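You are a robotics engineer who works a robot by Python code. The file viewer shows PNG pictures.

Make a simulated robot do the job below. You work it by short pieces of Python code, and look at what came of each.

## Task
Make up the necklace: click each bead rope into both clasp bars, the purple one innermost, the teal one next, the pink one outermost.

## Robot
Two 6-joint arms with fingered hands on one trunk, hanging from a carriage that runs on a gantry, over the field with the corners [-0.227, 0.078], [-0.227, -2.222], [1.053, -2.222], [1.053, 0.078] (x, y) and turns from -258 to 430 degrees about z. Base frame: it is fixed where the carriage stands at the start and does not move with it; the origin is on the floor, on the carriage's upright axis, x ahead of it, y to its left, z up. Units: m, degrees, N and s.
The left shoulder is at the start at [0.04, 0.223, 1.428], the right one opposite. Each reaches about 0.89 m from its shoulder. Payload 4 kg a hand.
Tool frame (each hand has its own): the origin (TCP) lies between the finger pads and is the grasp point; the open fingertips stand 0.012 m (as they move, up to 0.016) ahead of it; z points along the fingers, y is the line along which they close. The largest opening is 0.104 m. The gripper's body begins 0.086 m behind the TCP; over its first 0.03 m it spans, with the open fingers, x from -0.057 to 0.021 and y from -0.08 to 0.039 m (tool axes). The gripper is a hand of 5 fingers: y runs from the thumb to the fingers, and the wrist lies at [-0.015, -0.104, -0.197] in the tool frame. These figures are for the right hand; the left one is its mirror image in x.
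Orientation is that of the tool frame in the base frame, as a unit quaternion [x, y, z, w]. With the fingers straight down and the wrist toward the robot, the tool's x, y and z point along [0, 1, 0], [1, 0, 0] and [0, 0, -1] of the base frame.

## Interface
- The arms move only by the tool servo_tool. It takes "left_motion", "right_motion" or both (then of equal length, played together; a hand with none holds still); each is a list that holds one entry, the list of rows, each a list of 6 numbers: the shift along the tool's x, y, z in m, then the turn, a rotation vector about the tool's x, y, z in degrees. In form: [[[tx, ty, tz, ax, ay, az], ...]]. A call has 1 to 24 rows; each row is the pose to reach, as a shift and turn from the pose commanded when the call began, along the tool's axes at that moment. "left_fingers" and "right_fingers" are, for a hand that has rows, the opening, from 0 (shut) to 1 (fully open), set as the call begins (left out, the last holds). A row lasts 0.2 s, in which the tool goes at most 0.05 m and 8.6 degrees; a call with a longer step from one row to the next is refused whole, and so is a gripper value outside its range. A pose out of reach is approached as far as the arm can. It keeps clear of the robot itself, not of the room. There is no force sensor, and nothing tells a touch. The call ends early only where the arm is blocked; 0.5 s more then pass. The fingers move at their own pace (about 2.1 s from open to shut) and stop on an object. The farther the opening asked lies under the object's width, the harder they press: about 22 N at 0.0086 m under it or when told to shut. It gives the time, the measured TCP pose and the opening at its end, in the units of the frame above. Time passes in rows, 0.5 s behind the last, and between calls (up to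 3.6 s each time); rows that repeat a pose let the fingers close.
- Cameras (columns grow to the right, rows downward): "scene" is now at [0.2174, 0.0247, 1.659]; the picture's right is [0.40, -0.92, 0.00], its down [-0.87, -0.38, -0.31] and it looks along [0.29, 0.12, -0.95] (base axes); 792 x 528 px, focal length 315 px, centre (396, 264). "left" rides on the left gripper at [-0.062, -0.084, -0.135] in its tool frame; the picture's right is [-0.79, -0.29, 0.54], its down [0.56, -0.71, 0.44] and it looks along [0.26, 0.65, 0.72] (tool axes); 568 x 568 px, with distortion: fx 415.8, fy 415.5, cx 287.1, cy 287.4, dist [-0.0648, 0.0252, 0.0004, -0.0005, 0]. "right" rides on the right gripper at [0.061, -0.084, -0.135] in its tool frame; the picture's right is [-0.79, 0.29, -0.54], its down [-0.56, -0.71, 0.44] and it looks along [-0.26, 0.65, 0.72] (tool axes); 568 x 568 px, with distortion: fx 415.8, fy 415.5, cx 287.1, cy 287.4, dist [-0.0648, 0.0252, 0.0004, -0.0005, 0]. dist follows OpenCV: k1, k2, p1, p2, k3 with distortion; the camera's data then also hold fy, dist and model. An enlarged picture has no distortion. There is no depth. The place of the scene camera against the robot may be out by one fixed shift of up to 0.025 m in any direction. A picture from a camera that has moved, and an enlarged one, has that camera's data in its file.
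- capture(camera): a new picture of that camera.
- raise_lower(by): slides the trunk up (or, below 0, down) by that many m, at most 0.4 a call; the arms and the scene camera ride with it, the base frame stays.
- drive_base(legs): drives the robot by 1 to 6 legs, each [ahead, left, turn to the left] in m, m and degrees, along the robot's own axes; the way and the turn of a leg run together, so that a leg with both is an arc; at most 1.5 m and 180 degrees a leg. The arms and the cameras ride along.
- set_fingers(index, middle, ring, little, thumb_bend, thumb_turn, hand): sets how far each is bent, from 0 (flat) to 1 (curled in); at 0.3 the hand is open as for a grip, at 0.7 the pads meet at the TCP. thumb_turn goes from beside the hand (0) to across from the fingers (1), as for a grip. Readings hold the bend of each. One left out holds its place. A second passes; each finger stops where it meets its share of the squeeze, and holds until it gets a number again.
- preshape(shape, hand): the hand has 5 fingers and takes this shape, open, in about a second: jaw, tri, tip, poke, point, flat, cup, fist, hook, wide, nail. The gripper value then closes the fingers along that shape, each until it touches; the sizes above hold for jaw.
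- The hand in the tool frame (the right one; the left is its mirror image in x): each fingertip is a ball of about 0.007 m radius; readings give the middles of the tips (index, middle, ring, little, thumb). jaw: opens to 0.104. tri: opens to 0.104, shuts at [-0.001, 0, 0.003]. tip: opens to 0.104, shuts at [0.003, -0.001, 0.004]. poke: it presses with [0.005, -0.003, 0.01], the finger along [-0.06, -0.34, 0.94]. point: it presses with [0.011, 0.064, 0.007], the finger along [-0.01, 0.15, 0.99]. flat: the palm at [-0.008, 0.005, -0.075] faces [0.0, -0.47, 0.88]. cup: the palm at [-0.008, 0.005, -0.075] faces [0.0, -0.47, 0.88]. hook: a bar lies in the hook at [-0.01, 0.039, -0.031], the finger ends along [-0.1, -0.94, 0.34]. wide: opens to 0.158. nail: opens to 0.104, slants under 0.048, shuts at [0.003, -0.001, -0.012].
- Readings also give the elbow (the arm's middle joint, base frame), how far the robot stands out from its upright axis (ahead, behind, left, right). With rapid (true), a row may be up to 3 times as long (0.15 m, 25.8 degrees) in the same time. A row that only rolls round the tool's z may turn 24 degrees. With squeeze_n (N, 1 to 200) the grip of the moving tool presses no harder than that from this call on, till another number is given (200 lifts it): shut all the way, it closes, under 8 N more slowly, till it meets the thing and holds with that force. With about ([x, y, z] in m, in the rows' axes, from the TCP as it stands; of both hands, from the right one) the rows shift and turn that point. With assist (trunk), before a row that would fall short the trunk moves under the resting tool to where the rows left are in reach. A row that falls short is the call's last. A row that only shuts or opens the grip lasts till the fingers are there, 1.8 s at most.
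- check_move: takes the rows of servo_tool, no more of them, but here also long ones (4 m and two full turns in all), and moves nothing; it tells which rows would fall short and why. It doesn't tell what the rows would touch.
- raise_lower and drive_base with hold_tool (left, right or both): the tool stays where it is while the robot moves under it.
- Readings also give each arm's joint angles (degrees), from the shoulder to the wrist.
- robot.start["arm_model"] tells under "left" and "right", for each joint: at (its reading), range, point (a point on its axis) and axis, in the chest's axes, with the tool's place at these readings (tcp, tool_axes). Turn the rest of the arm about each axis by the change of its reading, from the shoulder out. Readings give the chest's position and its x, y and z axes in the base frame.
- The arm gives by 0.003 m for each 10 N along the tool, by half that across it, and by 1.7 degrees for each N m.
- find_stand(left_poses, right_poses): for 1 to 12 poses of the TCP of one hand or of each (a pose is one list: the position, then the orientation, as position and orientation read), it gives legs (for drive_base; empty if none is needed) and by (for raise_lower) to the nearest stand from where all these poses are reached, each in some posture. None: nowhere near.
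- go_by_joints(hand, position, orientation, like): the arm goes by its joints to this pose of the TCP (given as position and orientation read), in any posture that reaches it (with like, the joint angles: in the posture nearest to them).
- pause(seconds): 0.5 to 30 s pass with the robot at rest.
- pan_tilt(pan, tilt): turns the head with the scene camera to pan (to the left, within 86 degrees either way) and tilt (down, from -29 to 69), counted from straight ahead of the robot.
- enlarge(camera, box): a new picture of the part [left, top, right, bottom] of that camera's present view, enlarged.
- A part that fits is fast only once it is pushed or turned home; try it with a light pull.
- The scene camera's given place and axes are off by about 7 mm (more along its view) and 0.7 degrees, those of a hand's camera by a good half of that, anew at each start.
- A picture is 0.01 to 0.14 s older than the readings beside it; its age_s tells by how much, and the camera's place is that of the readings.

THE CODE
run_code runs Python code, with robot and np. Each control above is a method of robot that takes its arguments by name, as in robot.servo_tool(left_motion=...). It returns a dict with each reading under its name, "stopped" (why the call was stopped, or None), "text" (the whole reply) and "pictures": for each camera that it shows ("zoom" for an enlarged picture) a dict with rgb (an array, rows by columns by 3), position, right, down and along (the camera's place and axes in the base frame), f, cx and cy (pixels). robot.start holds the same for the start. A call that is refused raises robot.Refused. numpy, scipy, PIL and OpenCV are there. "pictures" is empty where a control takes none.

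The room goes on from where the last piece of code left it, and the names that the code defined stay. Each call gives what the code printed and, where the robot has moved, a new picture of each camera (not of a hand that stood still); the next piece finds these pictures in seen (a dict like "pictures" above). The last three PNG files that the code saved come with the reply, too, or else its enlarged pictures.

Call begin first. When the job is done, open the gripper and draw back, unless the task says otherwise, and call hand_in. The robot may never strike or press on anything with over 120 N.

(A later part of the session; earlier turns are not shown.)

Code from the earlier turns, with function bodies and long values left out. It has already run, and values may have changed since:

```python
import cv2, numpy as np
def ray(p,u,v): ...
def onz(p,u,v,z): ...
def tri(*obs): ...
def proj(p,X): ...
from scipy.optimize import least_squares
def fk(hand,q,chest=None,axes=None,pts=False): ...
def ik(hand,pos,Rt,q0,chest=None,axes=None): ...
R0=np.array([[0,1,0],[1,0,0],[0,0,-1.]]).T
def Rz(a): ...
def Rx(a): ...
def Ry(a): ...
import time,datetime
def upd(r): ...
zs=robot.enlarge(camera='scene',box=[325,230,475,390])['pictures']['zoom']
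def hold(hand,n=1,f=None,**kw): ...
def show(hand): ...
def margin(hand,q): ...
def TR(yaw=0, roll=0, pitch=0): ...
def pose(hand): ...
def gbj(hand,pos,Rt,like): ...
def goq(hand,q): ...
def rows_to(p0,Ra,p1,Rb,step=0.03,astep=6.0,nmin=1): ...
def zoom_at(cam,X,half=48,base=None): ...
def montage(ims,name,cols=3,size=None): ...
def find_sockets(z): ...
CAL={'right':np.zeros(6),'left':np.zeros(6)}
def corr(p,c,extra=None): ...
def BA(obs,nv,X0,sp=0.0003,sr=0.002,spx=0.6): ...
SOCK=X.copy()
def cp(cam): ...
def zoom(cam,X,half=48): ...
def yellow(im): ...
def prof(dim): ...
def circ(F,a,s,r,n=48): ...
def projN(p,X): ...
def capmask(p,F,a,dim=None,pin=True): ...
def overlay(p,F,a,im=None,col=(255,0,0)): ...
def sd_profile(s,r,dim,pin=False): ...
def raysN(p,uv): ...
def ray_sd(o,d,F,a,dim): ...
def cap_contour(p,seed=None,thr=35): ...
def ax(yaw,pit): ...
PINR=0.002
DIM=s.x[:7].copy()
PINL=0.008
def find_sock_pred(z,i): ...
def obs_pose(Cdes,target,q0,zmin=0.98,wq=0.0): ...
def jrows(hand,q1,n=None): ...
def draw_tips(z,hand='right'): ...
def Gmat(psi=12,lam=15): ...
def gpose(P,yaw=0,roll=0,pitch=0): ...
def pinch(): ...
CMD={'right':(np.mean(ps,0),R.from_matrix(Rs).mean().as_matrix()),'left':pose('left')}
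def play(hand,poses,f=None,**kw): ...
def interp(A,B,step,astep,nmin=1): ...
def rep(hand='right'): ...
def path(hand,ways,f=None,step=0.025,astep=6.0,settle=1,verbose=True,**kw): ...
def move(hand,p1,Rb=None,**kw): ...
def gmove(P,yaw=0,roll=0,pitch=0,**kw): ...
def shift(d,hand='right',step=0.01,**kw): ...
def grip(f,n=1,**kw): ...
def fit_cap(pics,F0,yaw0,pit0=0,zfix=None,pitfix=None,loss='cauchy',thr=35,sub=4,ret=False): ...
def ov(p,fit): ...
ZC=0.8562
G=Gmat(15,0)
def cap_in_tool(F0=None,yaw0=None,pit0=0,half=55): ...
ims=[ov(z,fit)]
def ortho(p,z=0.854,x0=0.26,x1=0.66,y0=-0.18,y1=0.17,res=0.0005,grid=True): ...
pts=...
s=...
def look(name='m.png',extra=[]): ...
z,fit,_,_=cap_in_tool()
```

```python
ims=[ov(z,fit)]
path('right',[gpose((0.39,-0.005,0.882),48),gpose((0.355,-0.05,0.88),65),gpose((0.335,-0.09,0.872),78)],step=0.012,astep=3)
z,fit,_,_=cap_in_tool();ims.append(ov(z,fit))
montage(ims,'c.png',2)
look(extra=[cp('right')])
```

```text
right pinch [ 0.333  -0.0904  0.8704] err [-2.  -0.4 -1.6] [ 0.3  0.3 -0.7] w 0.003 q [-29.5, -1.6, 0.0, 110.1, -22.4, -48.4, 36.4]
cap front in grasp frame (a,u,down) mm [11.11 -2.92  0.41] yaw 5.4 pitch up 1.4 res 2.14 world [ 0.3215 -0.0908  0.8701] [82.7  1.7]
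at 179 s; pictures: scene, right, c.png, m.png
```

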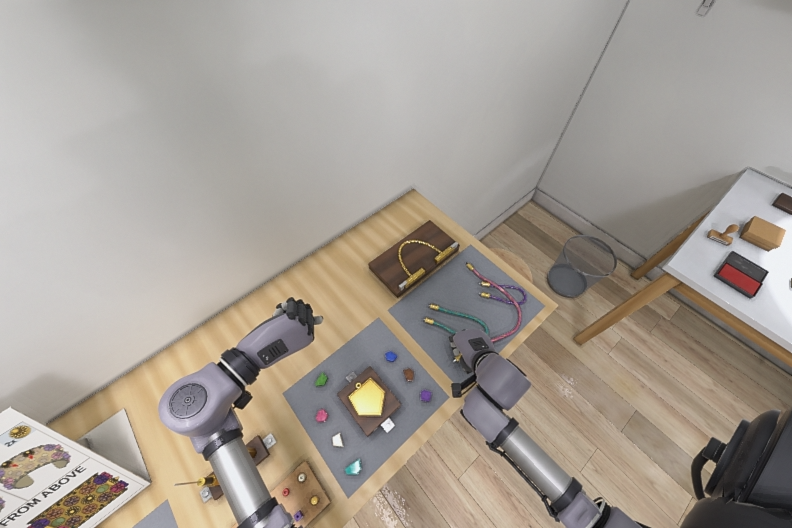

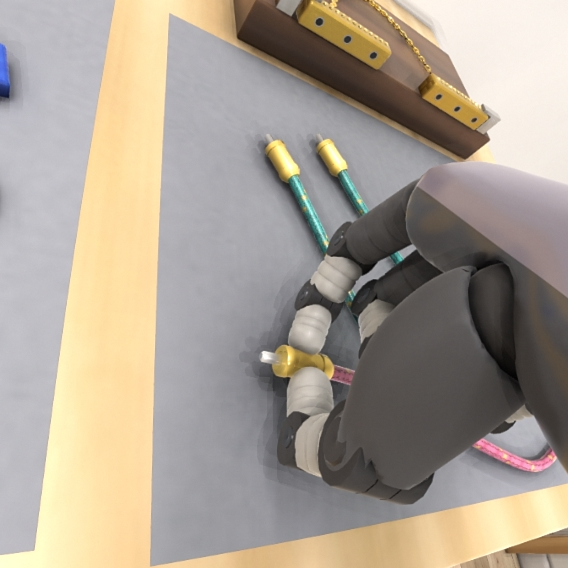

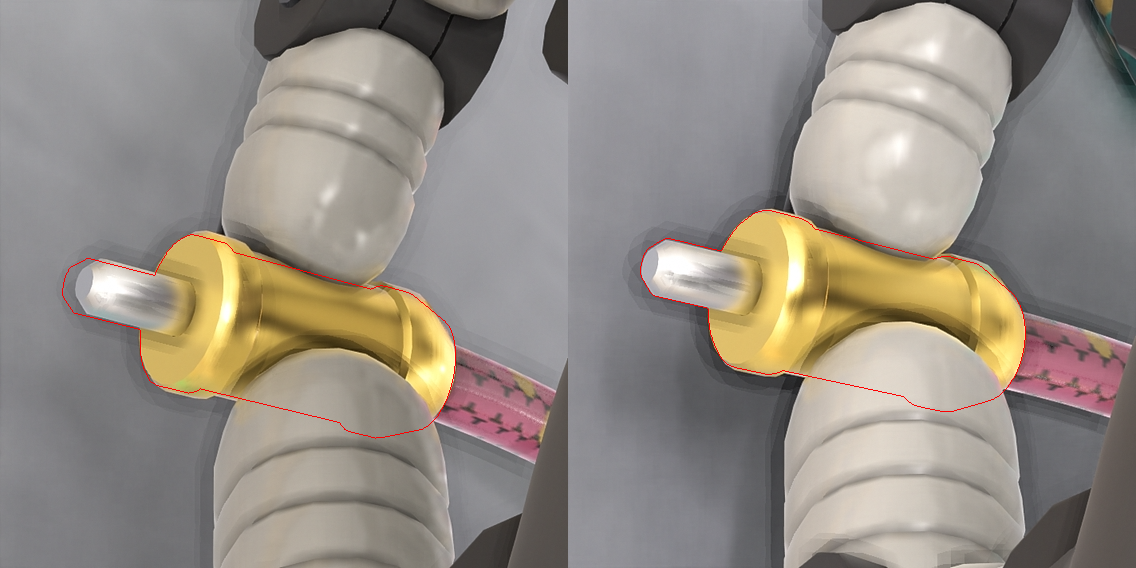

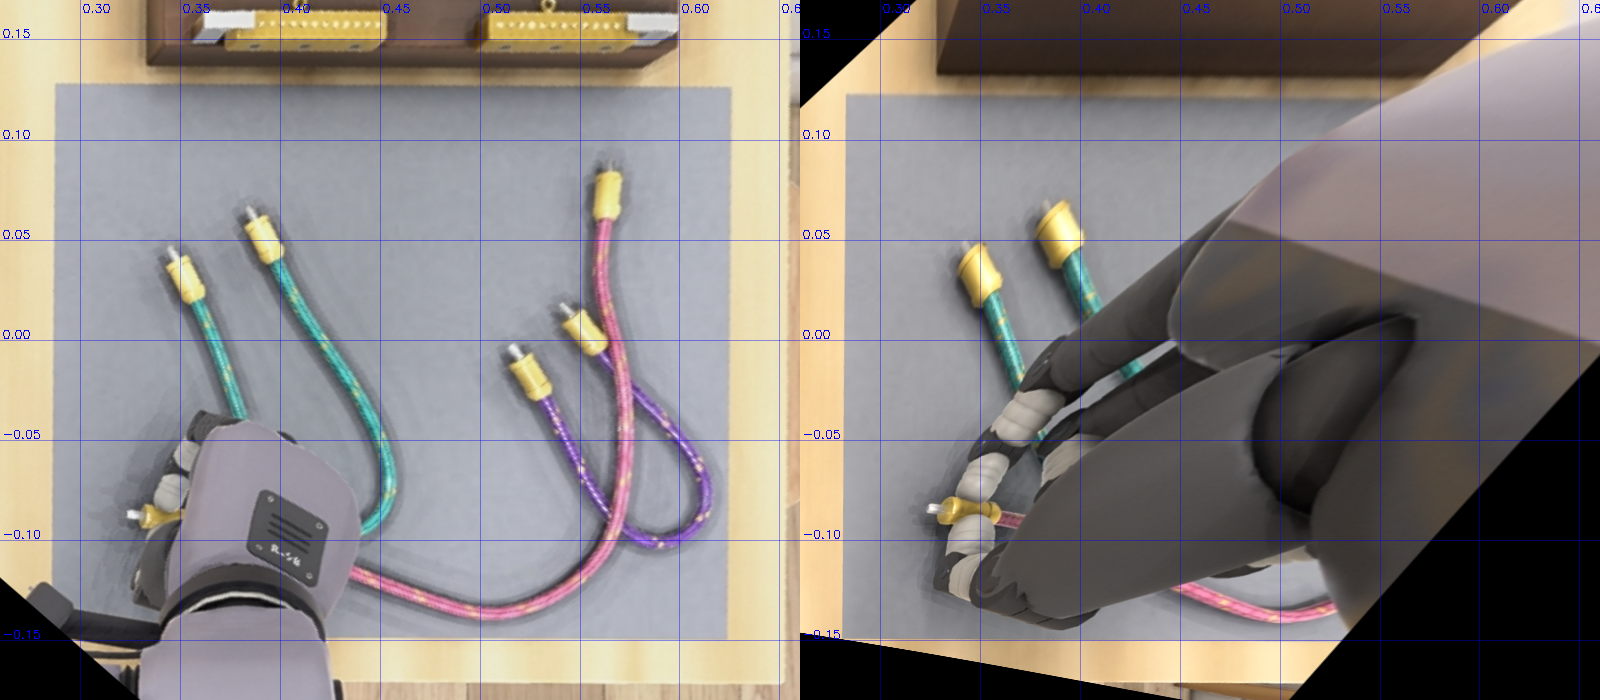

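```python
gmove((0.333,-0.09,0.857),78,step=0.004)
grip(0.2,5)
shift((0,0,0.06),step=0.012)
gmove((0.45,-0.02,0.95),40)
gmove((0.555,0.05,0.90),0)
look(extra=[cp('right')])
```

```text
right pinch [ 0.3337 -0.0878  0.8581] err [0.7 2.2 1.1] [ 0.2  0.1 -0.2] w 0.0044 q [-28.8, -1.6, 0.0, 107.1, -23.3, -46.2, 37.2]
right pinch [ 0.3328 -0.0882  0.8582] err [-0.2  1.8  1.2] [ 0.1  0.1 -0.4] w 0.0185 q [-28.7, -1.7, 0.0, 106.9, -23.4, -46.2, 37.3]
  tips [[6.5, 16.2, -11.5], [0.3, -16.9, -14.1]]
right pinch [ 0.3311 -0.0905  0.9176] err [-1.9 -0.5  0.6] [ 0.1  0.1 -0.4] w 0.0206 q [-30.3, -2.8, 0.0, 119.7, -20.6, -56.5, 31.3]
right pinch [ 0.4482 -0.0178  0.95  ] err [-1.8  2.2  0. ] [-0.1  0.2 -0.3] w 0.0206 q [-11.3, 12.4, 0.0, 108.7, -22.1, -83.4, 68.8]
right pinch [0.5558 0.0488 0.9008] err [ 0.8 -1.3  0.8] [-0.3 -0.  -0.5] w 0.0206 q [15.0, 17.3, 0.0, 66.3, -19.8, -88.9, 101.1]
at 188 s; pictures: scene, right, m.png
```

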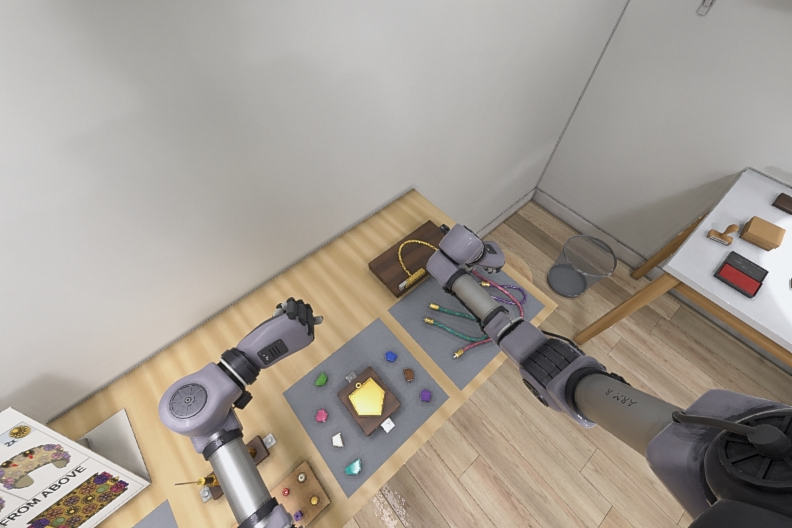

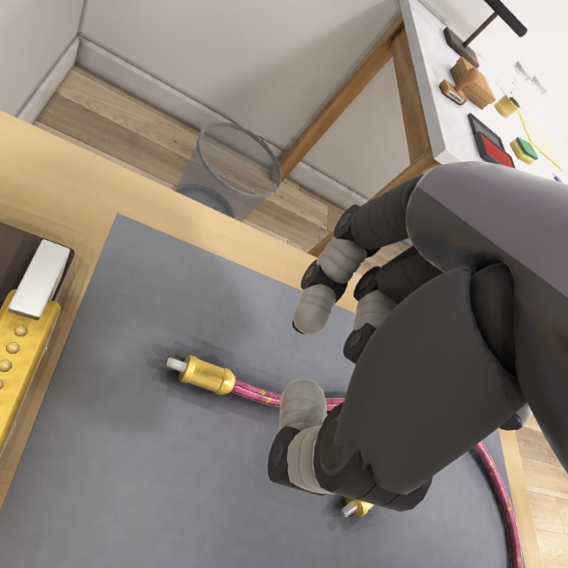

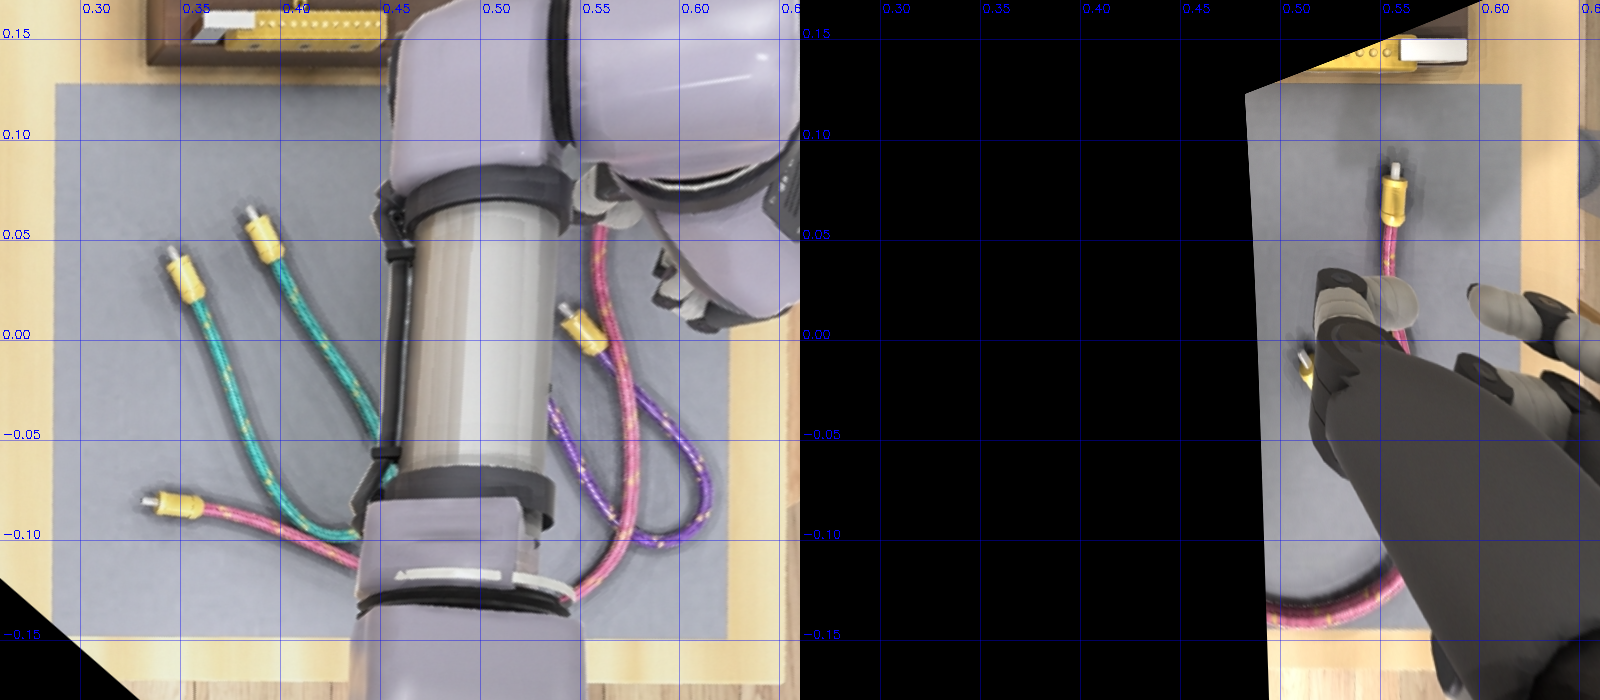

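```python
def sd_profile(s,r,dim,pin=True):
    pr=([(PINL,PINR-0.0007),(PINL-0.0009,PINR),(1e-5,PINR)] if pin else [])+prof(dim)
    P=np.array([(pr[0][0],-1.0)]+pr+[(-dim[6],-1.0)])
    A=P[:-1];B=P[1:];D=B-A
    q=np.stack([s,r],-1)[...,None,:]-A
    t=np.clip((q*D).sum(-1)/(D*D).sum(-1),0,1)
    dist=np.linalg.norm(q-t[...,None]*D,axis=-1).min(-1)
    pr=np.array(pr)[::-1]
    inside=(s<pr[-1,0])&(s>-dim[6])&(r<np.interp(s,pr[:,0],pr[:,1]))
    return np.where(inside,-dist,dist)
def ray_sd(o,d,F,a,dim,rets=False):
    t0=d@(F-a*0.007-o)
    T=t0[:,None]+np.linspace(-0.02,0.02,41)
    for k in range(2):
        P=o+T[...,None]*d[:,None,:]-F
        s=P@a;r=np.linalg.norm(P-s[...,None]*a,axis=-1)
        sd=sd_profile(s,r,dim)
        if k==0: T=T[np.arange(len(T)),sd.argmin(1)][:,None]+np.linspace(-0.001,0.001,15)
    if rets: return s[np.arange(len(T)),sd.argmin(1)]
    return sd.min(1)
from scipy.ndimage import map_coordinates,gaussian_filter1d
def edge_pts(p,F,a,rng=6,step=5,keep=None):
    m=capmask(p,F,a);cs,_=cv2.findContours(m,cv2.RETR_EXTERNAL,cv2.CHAIN_APPROX_NONE)
    c=max(cs,key=len)[:,0,:].astype(float);cs_=gaussian_filter1d(c,2.5,axis=0,mode='wrap')
    t=np.roll(cs_,-2,0)-np.roll(cs_,2,0);n=np.c_[t[:,1],-t[:,0]];n/=np.linalg.norm(n,axis=1)[:,None]+1e-9
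    c=cs_[::step];n=n[::step]
    lab=cv2.cvtColor(cv2.GaussianBlur(p['rgb'],(0,0),0.8),cv2.COLOR_RGB2LAB).astype(float)
    k=np.arange(-rng-1,rng+1.01,0.25);Q=c[:,None,:]+k[None,:,None]*n[:,None,:]
    V=np.stack([map_coordinates(lab[...,i],[Q[...,1],Q[...,0]],order=1,mode='nearest') for i in range(3)],-1)*np.array([0.6,1,1.3])
    g=np.linalg.norm(V[:,8:]-V[:,:-8],axis=-1);kk=k[4:-4]
    j=(g*np.exp(-0.5*(kk/(rng*1.0))**2)).argmax(1);pts=c+kk[j][:,None]*n+0.5
    ok=(g[np.arange(len(j)),j]>12)&(pts>3).all(1)&(pts<p['rgb'].shape[0]-3).all(1)
    if keep is not None:
        o,d=raysN(p,c+0.5);s=ray_sd(o,d,F,a,DIM,True)
        u0=proj(p,F);u1=proj(p,F+a*0.01)-u0;side=np.sign((c[:,0]-u0[0])*u1[1]-(c[:,1]-u0[1])*u1[0])
        ok&=keep(s,side)
    return pts[ok]
def refine(pics,fit,keeps=None,rngs=(10,5,3),zfix=None,shifts=None):
    pics=pics if isinstance(pics,list) else [pics];keeps=keeps or [None]*len(pics)
    x=np.r_[fit[0],np.radians(fit[1:3])]
    for rng in rngs:
        D=[(p,)+raysN(p,edge_pts(p,x[:3],ax(x[3],x[4]),rng,keep=k)) for p,k in zip(pics,keeps)]
        def f(x):
            r=[ray_sd(o,d,x[:3],ax(x[3],x[4]),DIM)*p['f']/np.linalg.norm(x[:3]-o) for p,o,d in D]
            return np.r_[np.concatenate(r),np.repeat(0 if zfix is None else (x[2]-zfix)*2000,30)]
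        s=least_squares(f,x,loss='cauchy',f_scale=max(0.7,rng/4),x_scale=[.001,.001,.001,.1,.1],max_nfev=15);x=s.x
    return x[:3],float(np.degrees(x[3])),float(np.degrees(x[4])),round(float(np.median(abs(s.fun[:-30]))),2)
F=np.array([0.556,0.080,ZC])
z=zoom('right',F+[0,-0.007,0],52);fit=fit_cap(z,F,-3,zfix=ZC);print(fit)
t=time.time();f2=refine(z,fit);print(f2,time.time()-t);f3=refine(z,fit,zfix=ZC);print(f3)
# refit dimensions with height fixed
pts=edge_pts(z,f3[0],ax(*np.radians(f3[1:3])),4,2);o,d=raysN(z,pts)
def f(x):
    global PINL,PINR
    PINL,PINR=x[11:13];Fx=np.r_[x[7:9],ZC]
    return ray_sd(o,d,Fx,ax(x[9],x[10]),x[:7])*z['f']/np.linalg.norm(Fx-o)
s=least_squares(f,np.r_[DIM,f3[0][:2],np.radians(f3[1:3]),0.008,0.002],loss='cauchy',x_scale=[.001]*9+[.1,.1,.001,.001],max_nfev=20)
print(s.x[:7]*1000,s.x[7:9],np.degrees(s.x[9:11]),s.x[11:]*1000,np.median(abs(s.fun)));PINL,PINR=0.008,0.002
im=ov(z,f2)
for u,v in pts: im[int(v),int(u)]=(0,0,255)
montage([im],'m.png',1)
```

```text
(array([0.5562, 0.0816, 0.8564]), np.float64(-4.059799694648325), np.float64(-0.2443601909368888), 0.74)
(array([0.5535, 0.0836, 0.8631]), -1.1079003339332003, 6.838719567124615, 0.55) 5.069410800933838
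(array([0.5562, 0.0817, 0.8563]), -5.763825518906627, -2.559890920143345, 0.79)
[ 5.7493  5.2789  4.0067  3.2967 16.395  18.8666 22.0256] [0.5563 0.0819] [-5.3069 -2.6032] [7.8063 2.0068] 0.24949023448869384
at 188 s; pictures: m.png
```

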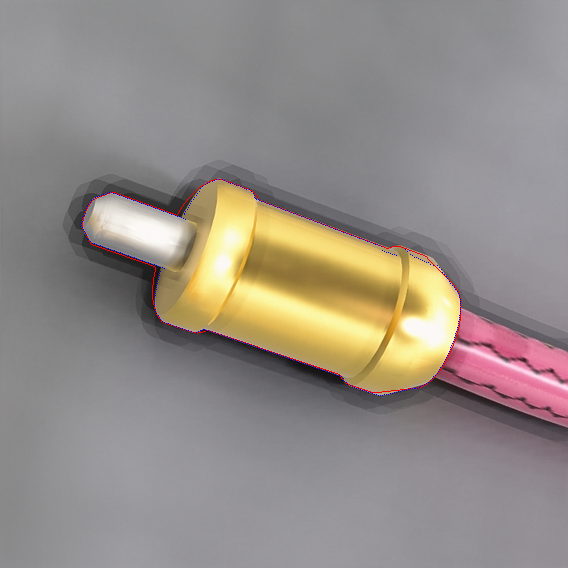

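```python
DIM=s.x[:7].copy();PINL,PINR=0.0079,0.002
print(refine(z,(np.r_[s.x[7:9],ZC],-5.3,-2.6),rngs=(4,3)))
G=Gmat(18,0)
def keep_held(s,side): return ~((s<-0.0035)&(s>-0.0205))|((side==KS)&((s>-0.006)|(s<-0.0165)))
KS=1
def pick(F,yaw,back=0.013,zg=0.8548,f=0.2,roll=0,lift=0.012,sq=8):
    a=ax(np.radians(yaw),0);Pg=np.array(F)-a*back+np.cross(a,[0,0,1])*0.001;Pg[2]=zg
    path('right',[gpose(Pg+[0,0,0.03],yaw,roll)],f=f,step=0.015,settle=2)
    path('right',[gpose(Pg+[0,0,0.008],yaw,roll)],step=0.006,settle=2)
    ims=[zoom('right',pinch(),70)]
    path('right',[gpose(Pg,yaw,roll)],step=0.003,settle=2)
    ims.append(zoom('right',pinch(),70))
    grip(0.0,1,squeeze_n=5);grip(None,7)
    ims.append(zoom('right',pinch(),70))
    shift((0,0,lift),step=0.004)
    grip(0.0,4,squeeze_n=sq)
    return ims
def cap_in_tool(half=55,back=0.012,init=None):
    p,Rt=pose('right');Gw=Rt@G;a0=Gw[:,0]
    z=zoom('right',pinch()+a0*0.003,half)
    if init is None:
        fit=fit_cap(z,pinch()+a0*back,np.degrees(np.arctan2(-a0[0],a0[1])),np.degrees(np.arcsin(a0[2])),sub=4)
    else:
        a=Rt@init[1];fit=(p+Rt@init[0],np.degrees(np.arctan2(-a[0],a[1])),np.degrees(np.arcsin(a[2])))
    fit=refine(z,fit,[keep_held],rngs=(14,7,3))
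    a=ax(*np.radians(fit[1:3]));Fg=Gw.T@(fit[0]-pinch());ag=Gw.T@a
    print('cap front in grasp frame (a,u,down) mm',(Fg*1000).round(2),'yaw',round(-np.degrees(np.arctan2(ag[1],ag[0])),1),'pitch up',round(-np.degrees(np.arcsin(ag[2])),1),'res',fit[3],'world',fit[0],np.round(fit[1:3],1))
    im=ov(z,fit)
    for u,v in edge_pts(z,fit[0],a,3,keep=keep_held): cv2.circle(im,(int(u),int(v)),1,(0,0,255),-1)
    return im,fit,(Rt.T@(fit[0]-p),Rt.T@a)
ims=pick(np.r_[s.x[7:9],ZC],-5.3)
im,fit,held=cap_in_tool()
montage(ims+[im],'m.png',2)
```

```text
(array([0.556 , 0.0821, 0.8571]), -4.180144653122505, -0.26733251539814185, 0.16)
right pinch [0.5582 0.0678 0.8844] err [ 2.  -1.2 -0.4] [-0.2  0.1 -0.4] w 0.0206 q [23.2, 15.7, 0.0, 51.6, -20.9, -87.0, 108.7]
right pinch [0.5577 0.0681 0.861 ] err [ 1.5 -0.9 -1.8] [-0.2  0.1 -0.4] w 0.0206 q [24.7, 14.9, 0.0, 45.4, -22.0, -82.5, 110.8]
right pinch [0.5576 0.0694 0.8562] err [1.4 0.5 1.4] [-0.1  0.1 -0.5] w 0.0217 q [25.5, 14.7, 0.0, 42.9, -22.5, -80.9, 111.6]
right pinch [0.5583 0.0695 0.8567] err [2.1 0.6 1.9] [ 0.1  0.1 -0.5] w 0.0124 q [25.6, 14.7, 0.0, 42.9, -22.5, -80.9, 111.6]
  tips [[7.0, 11.0, -11.9], [-0.3, -14.8, -12.8]]
right pinch [0.5582 0.0695 0.8559] err [2.1 0.6 1.1] [ 0.1 -0.1 -0.4] w 0.0085 q [25.4, 14.7, 0.0, 43.0, -22.6, -80.8, 111.8]
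  tips [[6.9, 9.0, -12.6], [1.0, -12.6, -14.1]]
right pinch [0.5575 0.0667 0.8665] err [ 1.4 -2.2 -0.3] [ 0.   0.  -0.4] w 0.0078 q [24.3, 15.0, 0.0, 46.7, -21.9, -83.2, 110.6]
right pinch [0.5576 0.0667 0.8663] err [ 1.4 -2.2 -0.5] [-0.1  0.1 -0.4] w 0.0063 q [24.3, 15.0, 0.0, 46.5, -21.9, -83.2, 110.6]
  tips [[7.0, 7.4, -12.0], [-0.8, -11.6, -12.5]]
cap front in grasp frame (a,u,down) mm [13.39 -1.87  2.01] yaw 1.7 pitch up 1.1 res 0.24 world [0.557  0.0802 0.8643] [-4.  1.]
at 196 s; pictures: scene, right, m.png
```

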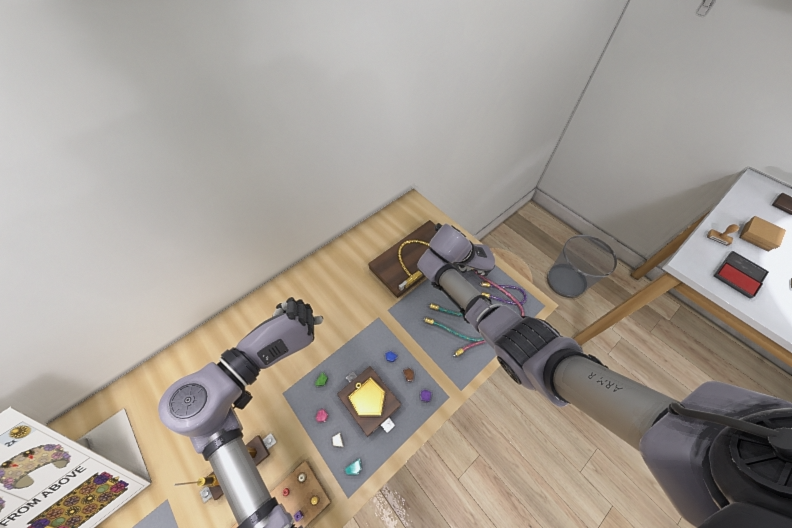

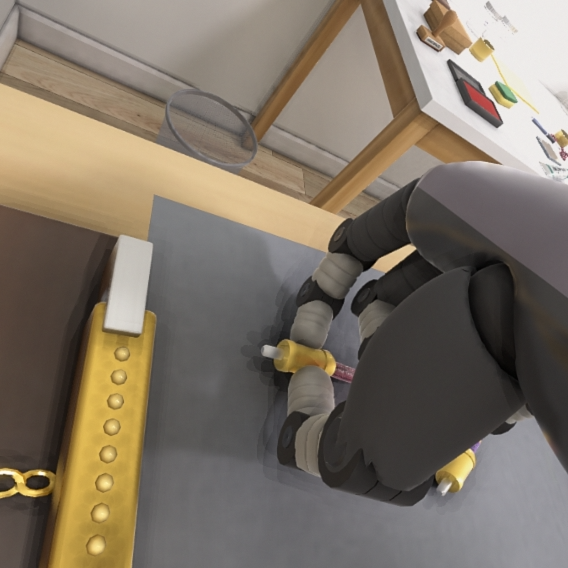

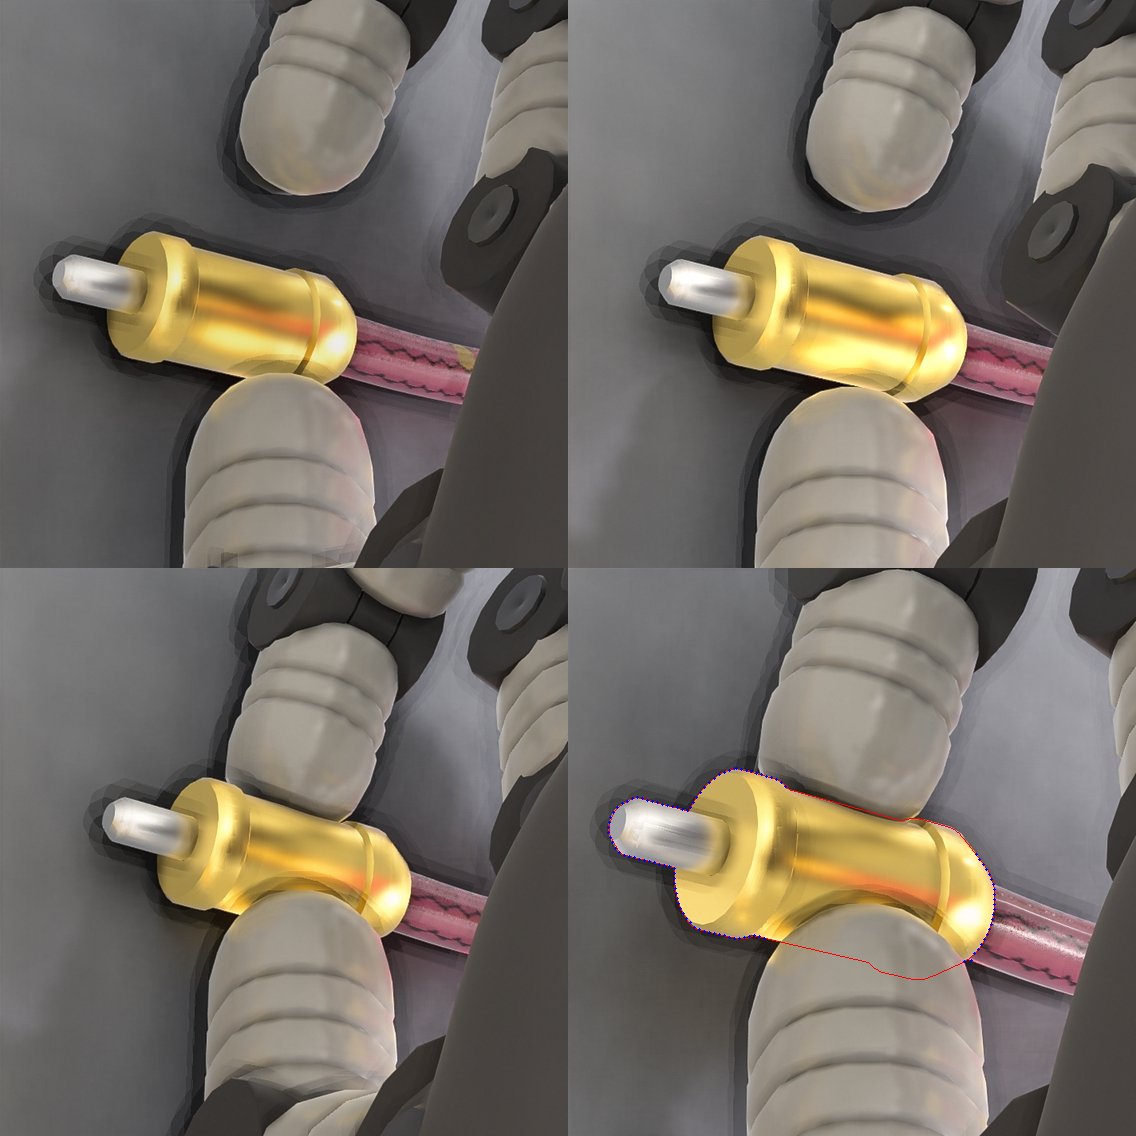

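```python
path('right',[gpose((0.56,0.066,0.885),-5),gpose((0.606,0.058,0.885),-6),gpose((0.606,0.056,0.858),-4)],step=0.008)
grip(0.2,5)
shift((0,0,0.05),step=0.012)
gmove((0.56,-0.02,0.93),35)
gmove((0.565,-0.012,0.90),35)
look(extra=[cp('right')])
```

```text
right pinch [0.607  0.0546 0.8574] err [ 0.9 -1.5 -0.6] [-0.1  0.2 -0.6] w 0.0061 q [25.6, 19.5, 0.0, 40.1, -18.9, -76.4, 108.1]
right pinch [0.6068 0.0547 0.8575] err [ 0.7 -1.3 -0.5] [ 0.   0.2 -0.4] w 0.0215 q [25.6, 19.5, 0.0, 40.1, -18.9, -76.4, 108.1]
  tips [[6.7, 16.5, -11.9], [1.2, -19.1, -12.8]]
right pinch [0.6069 0.0538 0.908 ] err [ 0.8 -2.2 -0. ] [ 0.   0.2 -0.4] w 0.0215 q [21.3, 21.7, 0.0, 55.8, -15.7, -87.4, 104.2]
right pinch [ 0.5606 -0.0211  0.9305] err [ 0.5 -1.1  0.5] [ 0.1  0.2 -0.5] w 0.0215 q [-11.2, 29.5, 0.0, 97.6, -7.7, -78.3, 82.2]
right pinch [ 0.5643 -0.0106  0.8997] err [-0.8  1.4 -0.3] [ 0.1  0.2 -0.5] w 0.0215 q [-8.3, 26.7, 0.0, 89.9, -10.1, -73.1, 81.4]
at 205 s; pictures: scene, right, m.png
```

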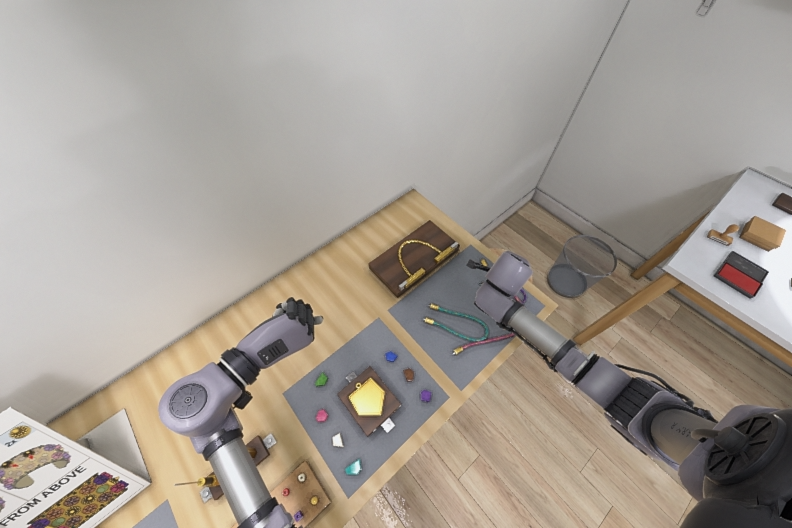

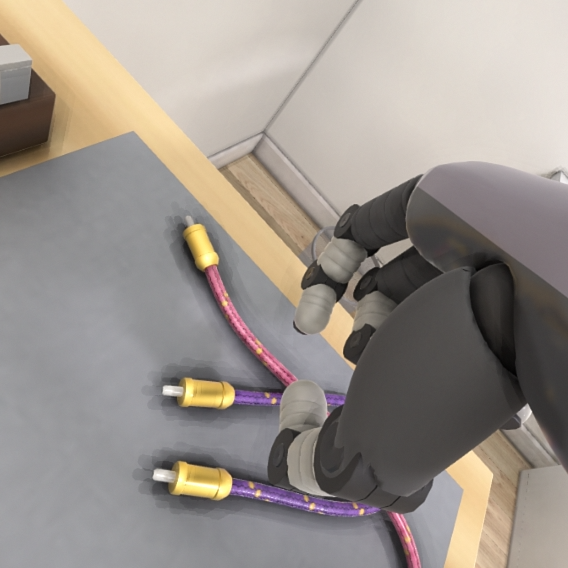

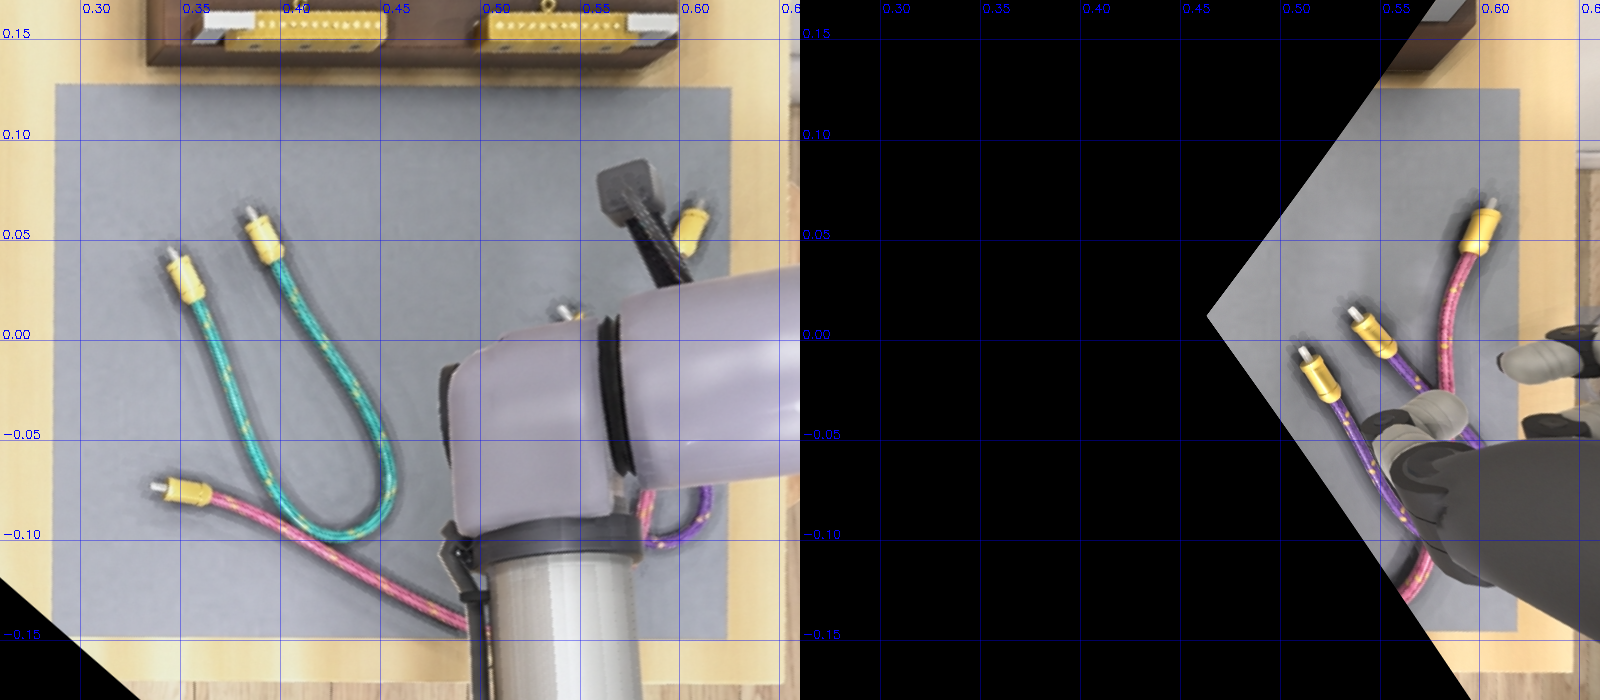

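```python
def meas(Fg,yaw,half=52,show_=None):
    Fg=np.r_[Fg[:2],ZC];z=zoom('right',Fg-ax(np.radians(yaw),0)*0.007,half)
    fit=fit_cap(z,Fg,yaw,zfix=ZC,pitfix=-1,sub=6);fit=refine(z,fit,rngs=(5,3),zfix=ZC);print('cap',fit)
    if show_ is not None: show_.append(ov(z,fit))
    return fit
ims=[]
puR=meas((0.542,0.012),35,show_=ims);puL=meas((0.514,-0.011),28,show_=ims)
a=ax(np.radians(puL[1]),0);u=np.cross(a,[0,0,1]);P=puL[0]-a*0.013;aR=ax(np.radians(puR[1]),0)
for s_ in (0,-0.019,-0.022): X=puR[0]+aR*s_-P;print(s_,'a',X@a,'u',X@u)
montage(ims,'m.png',2)
```

```text
cap (array([0.5389, 0.0105, 0.8562]), 41.47066042866077, 0.12595785980518664, 0.26)
cap (array([ 0.5138, -0.0096,  0.8562]), 32.59910241258904, 0.29828723907271154, 0.18)
0 a 0.016375867585572544 u 0.03196614733318219
-0.019 a -0.0023968267360859065 u 0.03489632615120223
-0.022 a -0.005360936365821437 u 0.03535898596457379
at 205 s; pictures: m.png
```

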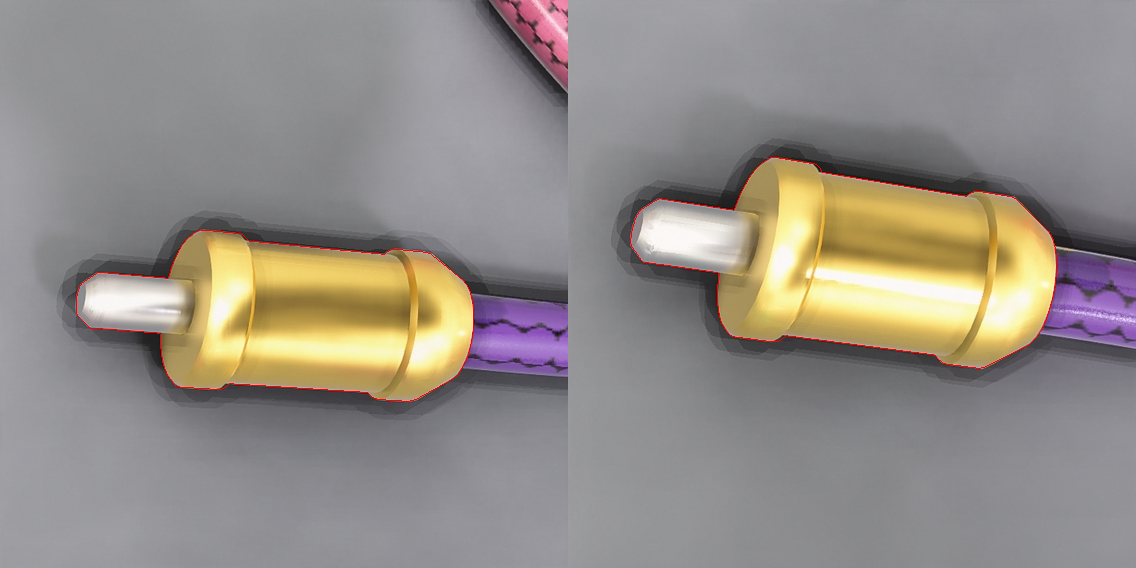

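```python
def pick(F,yaw,back=0.013,zg=0.8548,f=0.19,roll=0,lift=0.012,sq=8,dyaw=0,du=-0.0005):
    a=ax(np.radians(yaw),0);Pg=np.array(F)-a*back+np.cross(a,[0,0,1])*du;Pg[2]=zg;yw=yaw+dyaw
    path('right',[gpose(Pg+[0,0,0.03],yw,roll)],f=f,step=0.015,settle=2,verbose=False)
    path('right',[gpose(Pg+[0,0,0.012],yw,roll)],step=0.006,settle=2,verbose=False)
    ims=[zoom('right',pinch(),85)]
    path('right',[gpose(Pg,yw,roll)],step=0.003,settle=2)
    ims.append(zoom('right',pinch(),85))
    if pinch()[2]>0.8585: print('NOT DOWN');return ims
    play('right',[CMD['right']],0.0,squeeze_n=5);grip(None,7)
    ims.append(zoom('right',pinch(),85))
    shift((0,0,lift),step=0.004,verbose=False)
    grip(0.0,4,squeeze_n=sq)
    return ims
ims=pick(puL[0],puL[1],f=0.17,dyaw=-5)
im,fit,held=cap_in_tool()
montage(ims+[im],'m.png',2)
```

```text
right pinch [ 0.5214 -0.0214  0.8566] err [ 1.  -0.5  1.8] [ 0.3 -0.1 -0. ] w 0.0181 q [-6.6, 17.1, 0.0, 84.0, -20.7, -72.9, 88.5]
right pinch [ 0.5203 -0.0208  0.8559] err [-0.1  0.1  1.1] [ 0.2 -0.1  0.1] w 0.0093 q [-6.5, 17.0, 0.0, 83.8, -20.7, -72.8, 88.5]
  tips [[7.4, 8.4, -12.3], [0.8, -12.9, -13.8]]
right pinch [ 0.5202 -0.0214  0.8669] err [-0.2 -0.6  0.1] [ 0.   0.  -0.1] w 0.005 q [-6.9, 17.5, 0.0, 85.9, -20.0, -74.7, 87.8]
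  tips [[7.2, 8.2, -11.2], [-1.6, -11.7, -13.0]]
cap front in grasp frame (a,u,down) mm [13.05 -2.64  1.14] yaw 7.4 pitch up 2.3 res 0.24 world [ 0.5119 -0.0111  0.8658] [34.9  2.3]
at 213 s; pictures: scene, right, m.png
```

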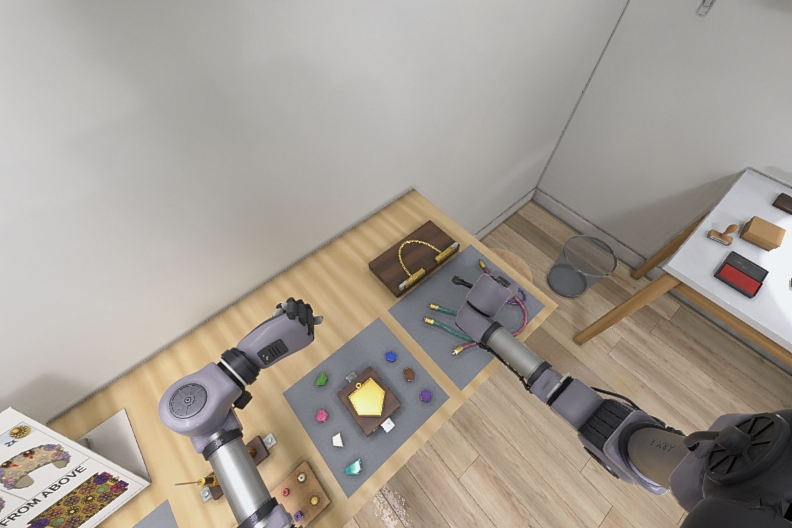

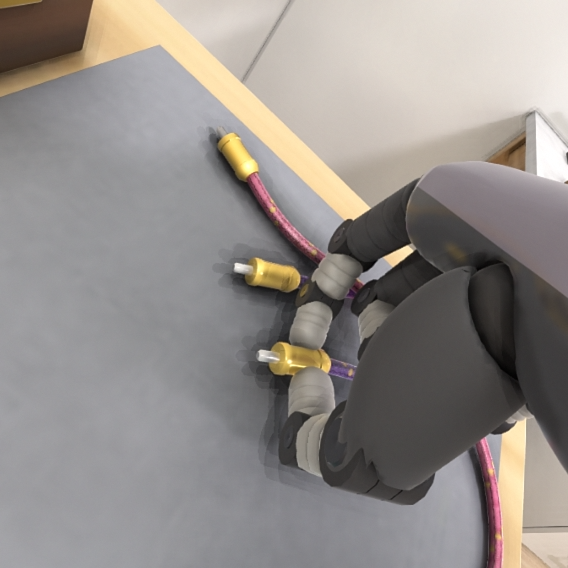

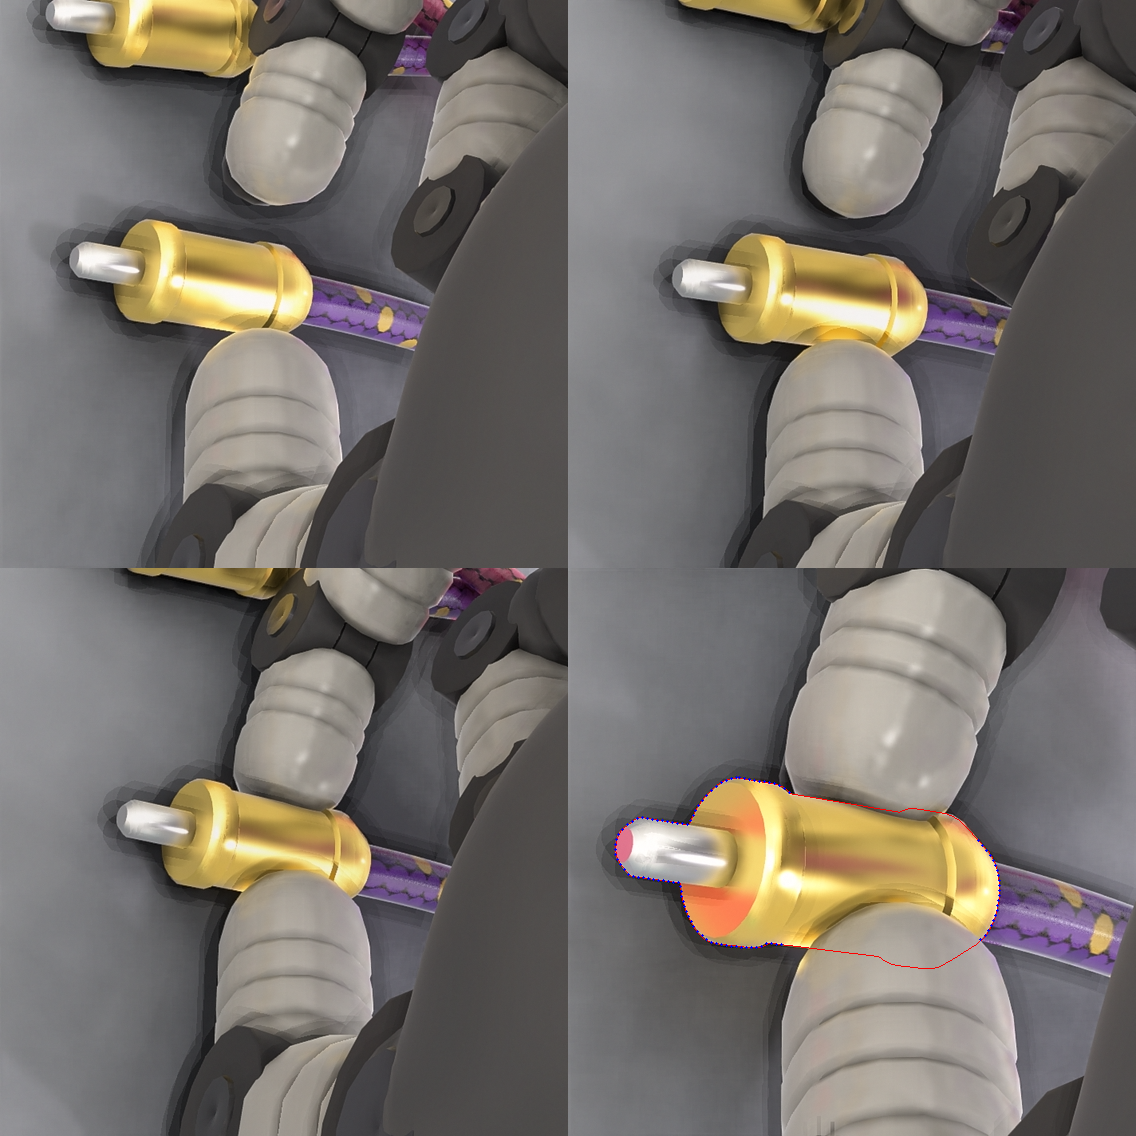

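```python
def cpose(F,yaw=0,roll=0,pitch=0,held_=None):
    """tool pose that puts the held cap's front centre at F, axis by yaw/pitch, hand rolled about it"""
    Ft,at=held if held_ is None else held_
    u=G[:,1]-at*(G[:,1]@at);u/=np.linalg.norm(u);Gc=np.array([at,u,np.cross(at,u)]).T
    Rt=Rz(yaw)@Rx(pitch)@Ry(roll)@R0@Gc.T
    return np.array(F,float)-Rt@Ft,Rt
path('right',[cpose((0.505,-0.003,0.885),32),cpose((0.465,0.05,0.889),0)],step=0.008,astep=3)
ims=[]
for ro in (0,-20,35):
    path('right',[cpose((0.465,0.05,0.889),0,ro)],astep=4)
    z=zoom('left',np.array([0.46,0.04,0.9]),40);ims.append(z['rgb'])
    print(z['position'])
    ims.append(cp('right')['rgb'])
montage([ims[i] for i in (0,2,4,1,3,5)],'m.png',3)
```

```text
right pinch [0.4652 0.0361 0.8903] err [-0.7 -0.6 -0.4] [ 0.1 -0.1 -0.1] w 0.005 q [15.2, 7.1, 0.0, 67.7, -27.2, -99.5, 111.1]
right pinch [0.4652 0.0361 0.8903] err [-0.7 -0.6 -0.4] [ 0.1 -0.1 -0.1] w 0.005 q [15.2, 7.1, 0.0, 67.8, -27.2, -99.5, 111.0]
[-0.0487  0.0862  1.0862]
right pinch [0.467  0.0374 0.8909] err [1.6 0.6 0. ] [-0.   0.3 -0.2] w 0.005 q [16.1, 1.8, 0.0, 56.2, -49.8, -95.2, 123.1]
[-0.0485  0.0862  1.0862]
right pinch [0.4675 0.0367 0.8885] err [ 0.7 -0.1 -1.3] [-0.2 -0.  -0.2] w 0.0049 q [18.2, 21.3, 0.0, 69.0, 18.4, -105.4, 101.6]
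[-0.0487  0.0862  1.0862]
at 222 s; pictures: scene, right, m.png
```

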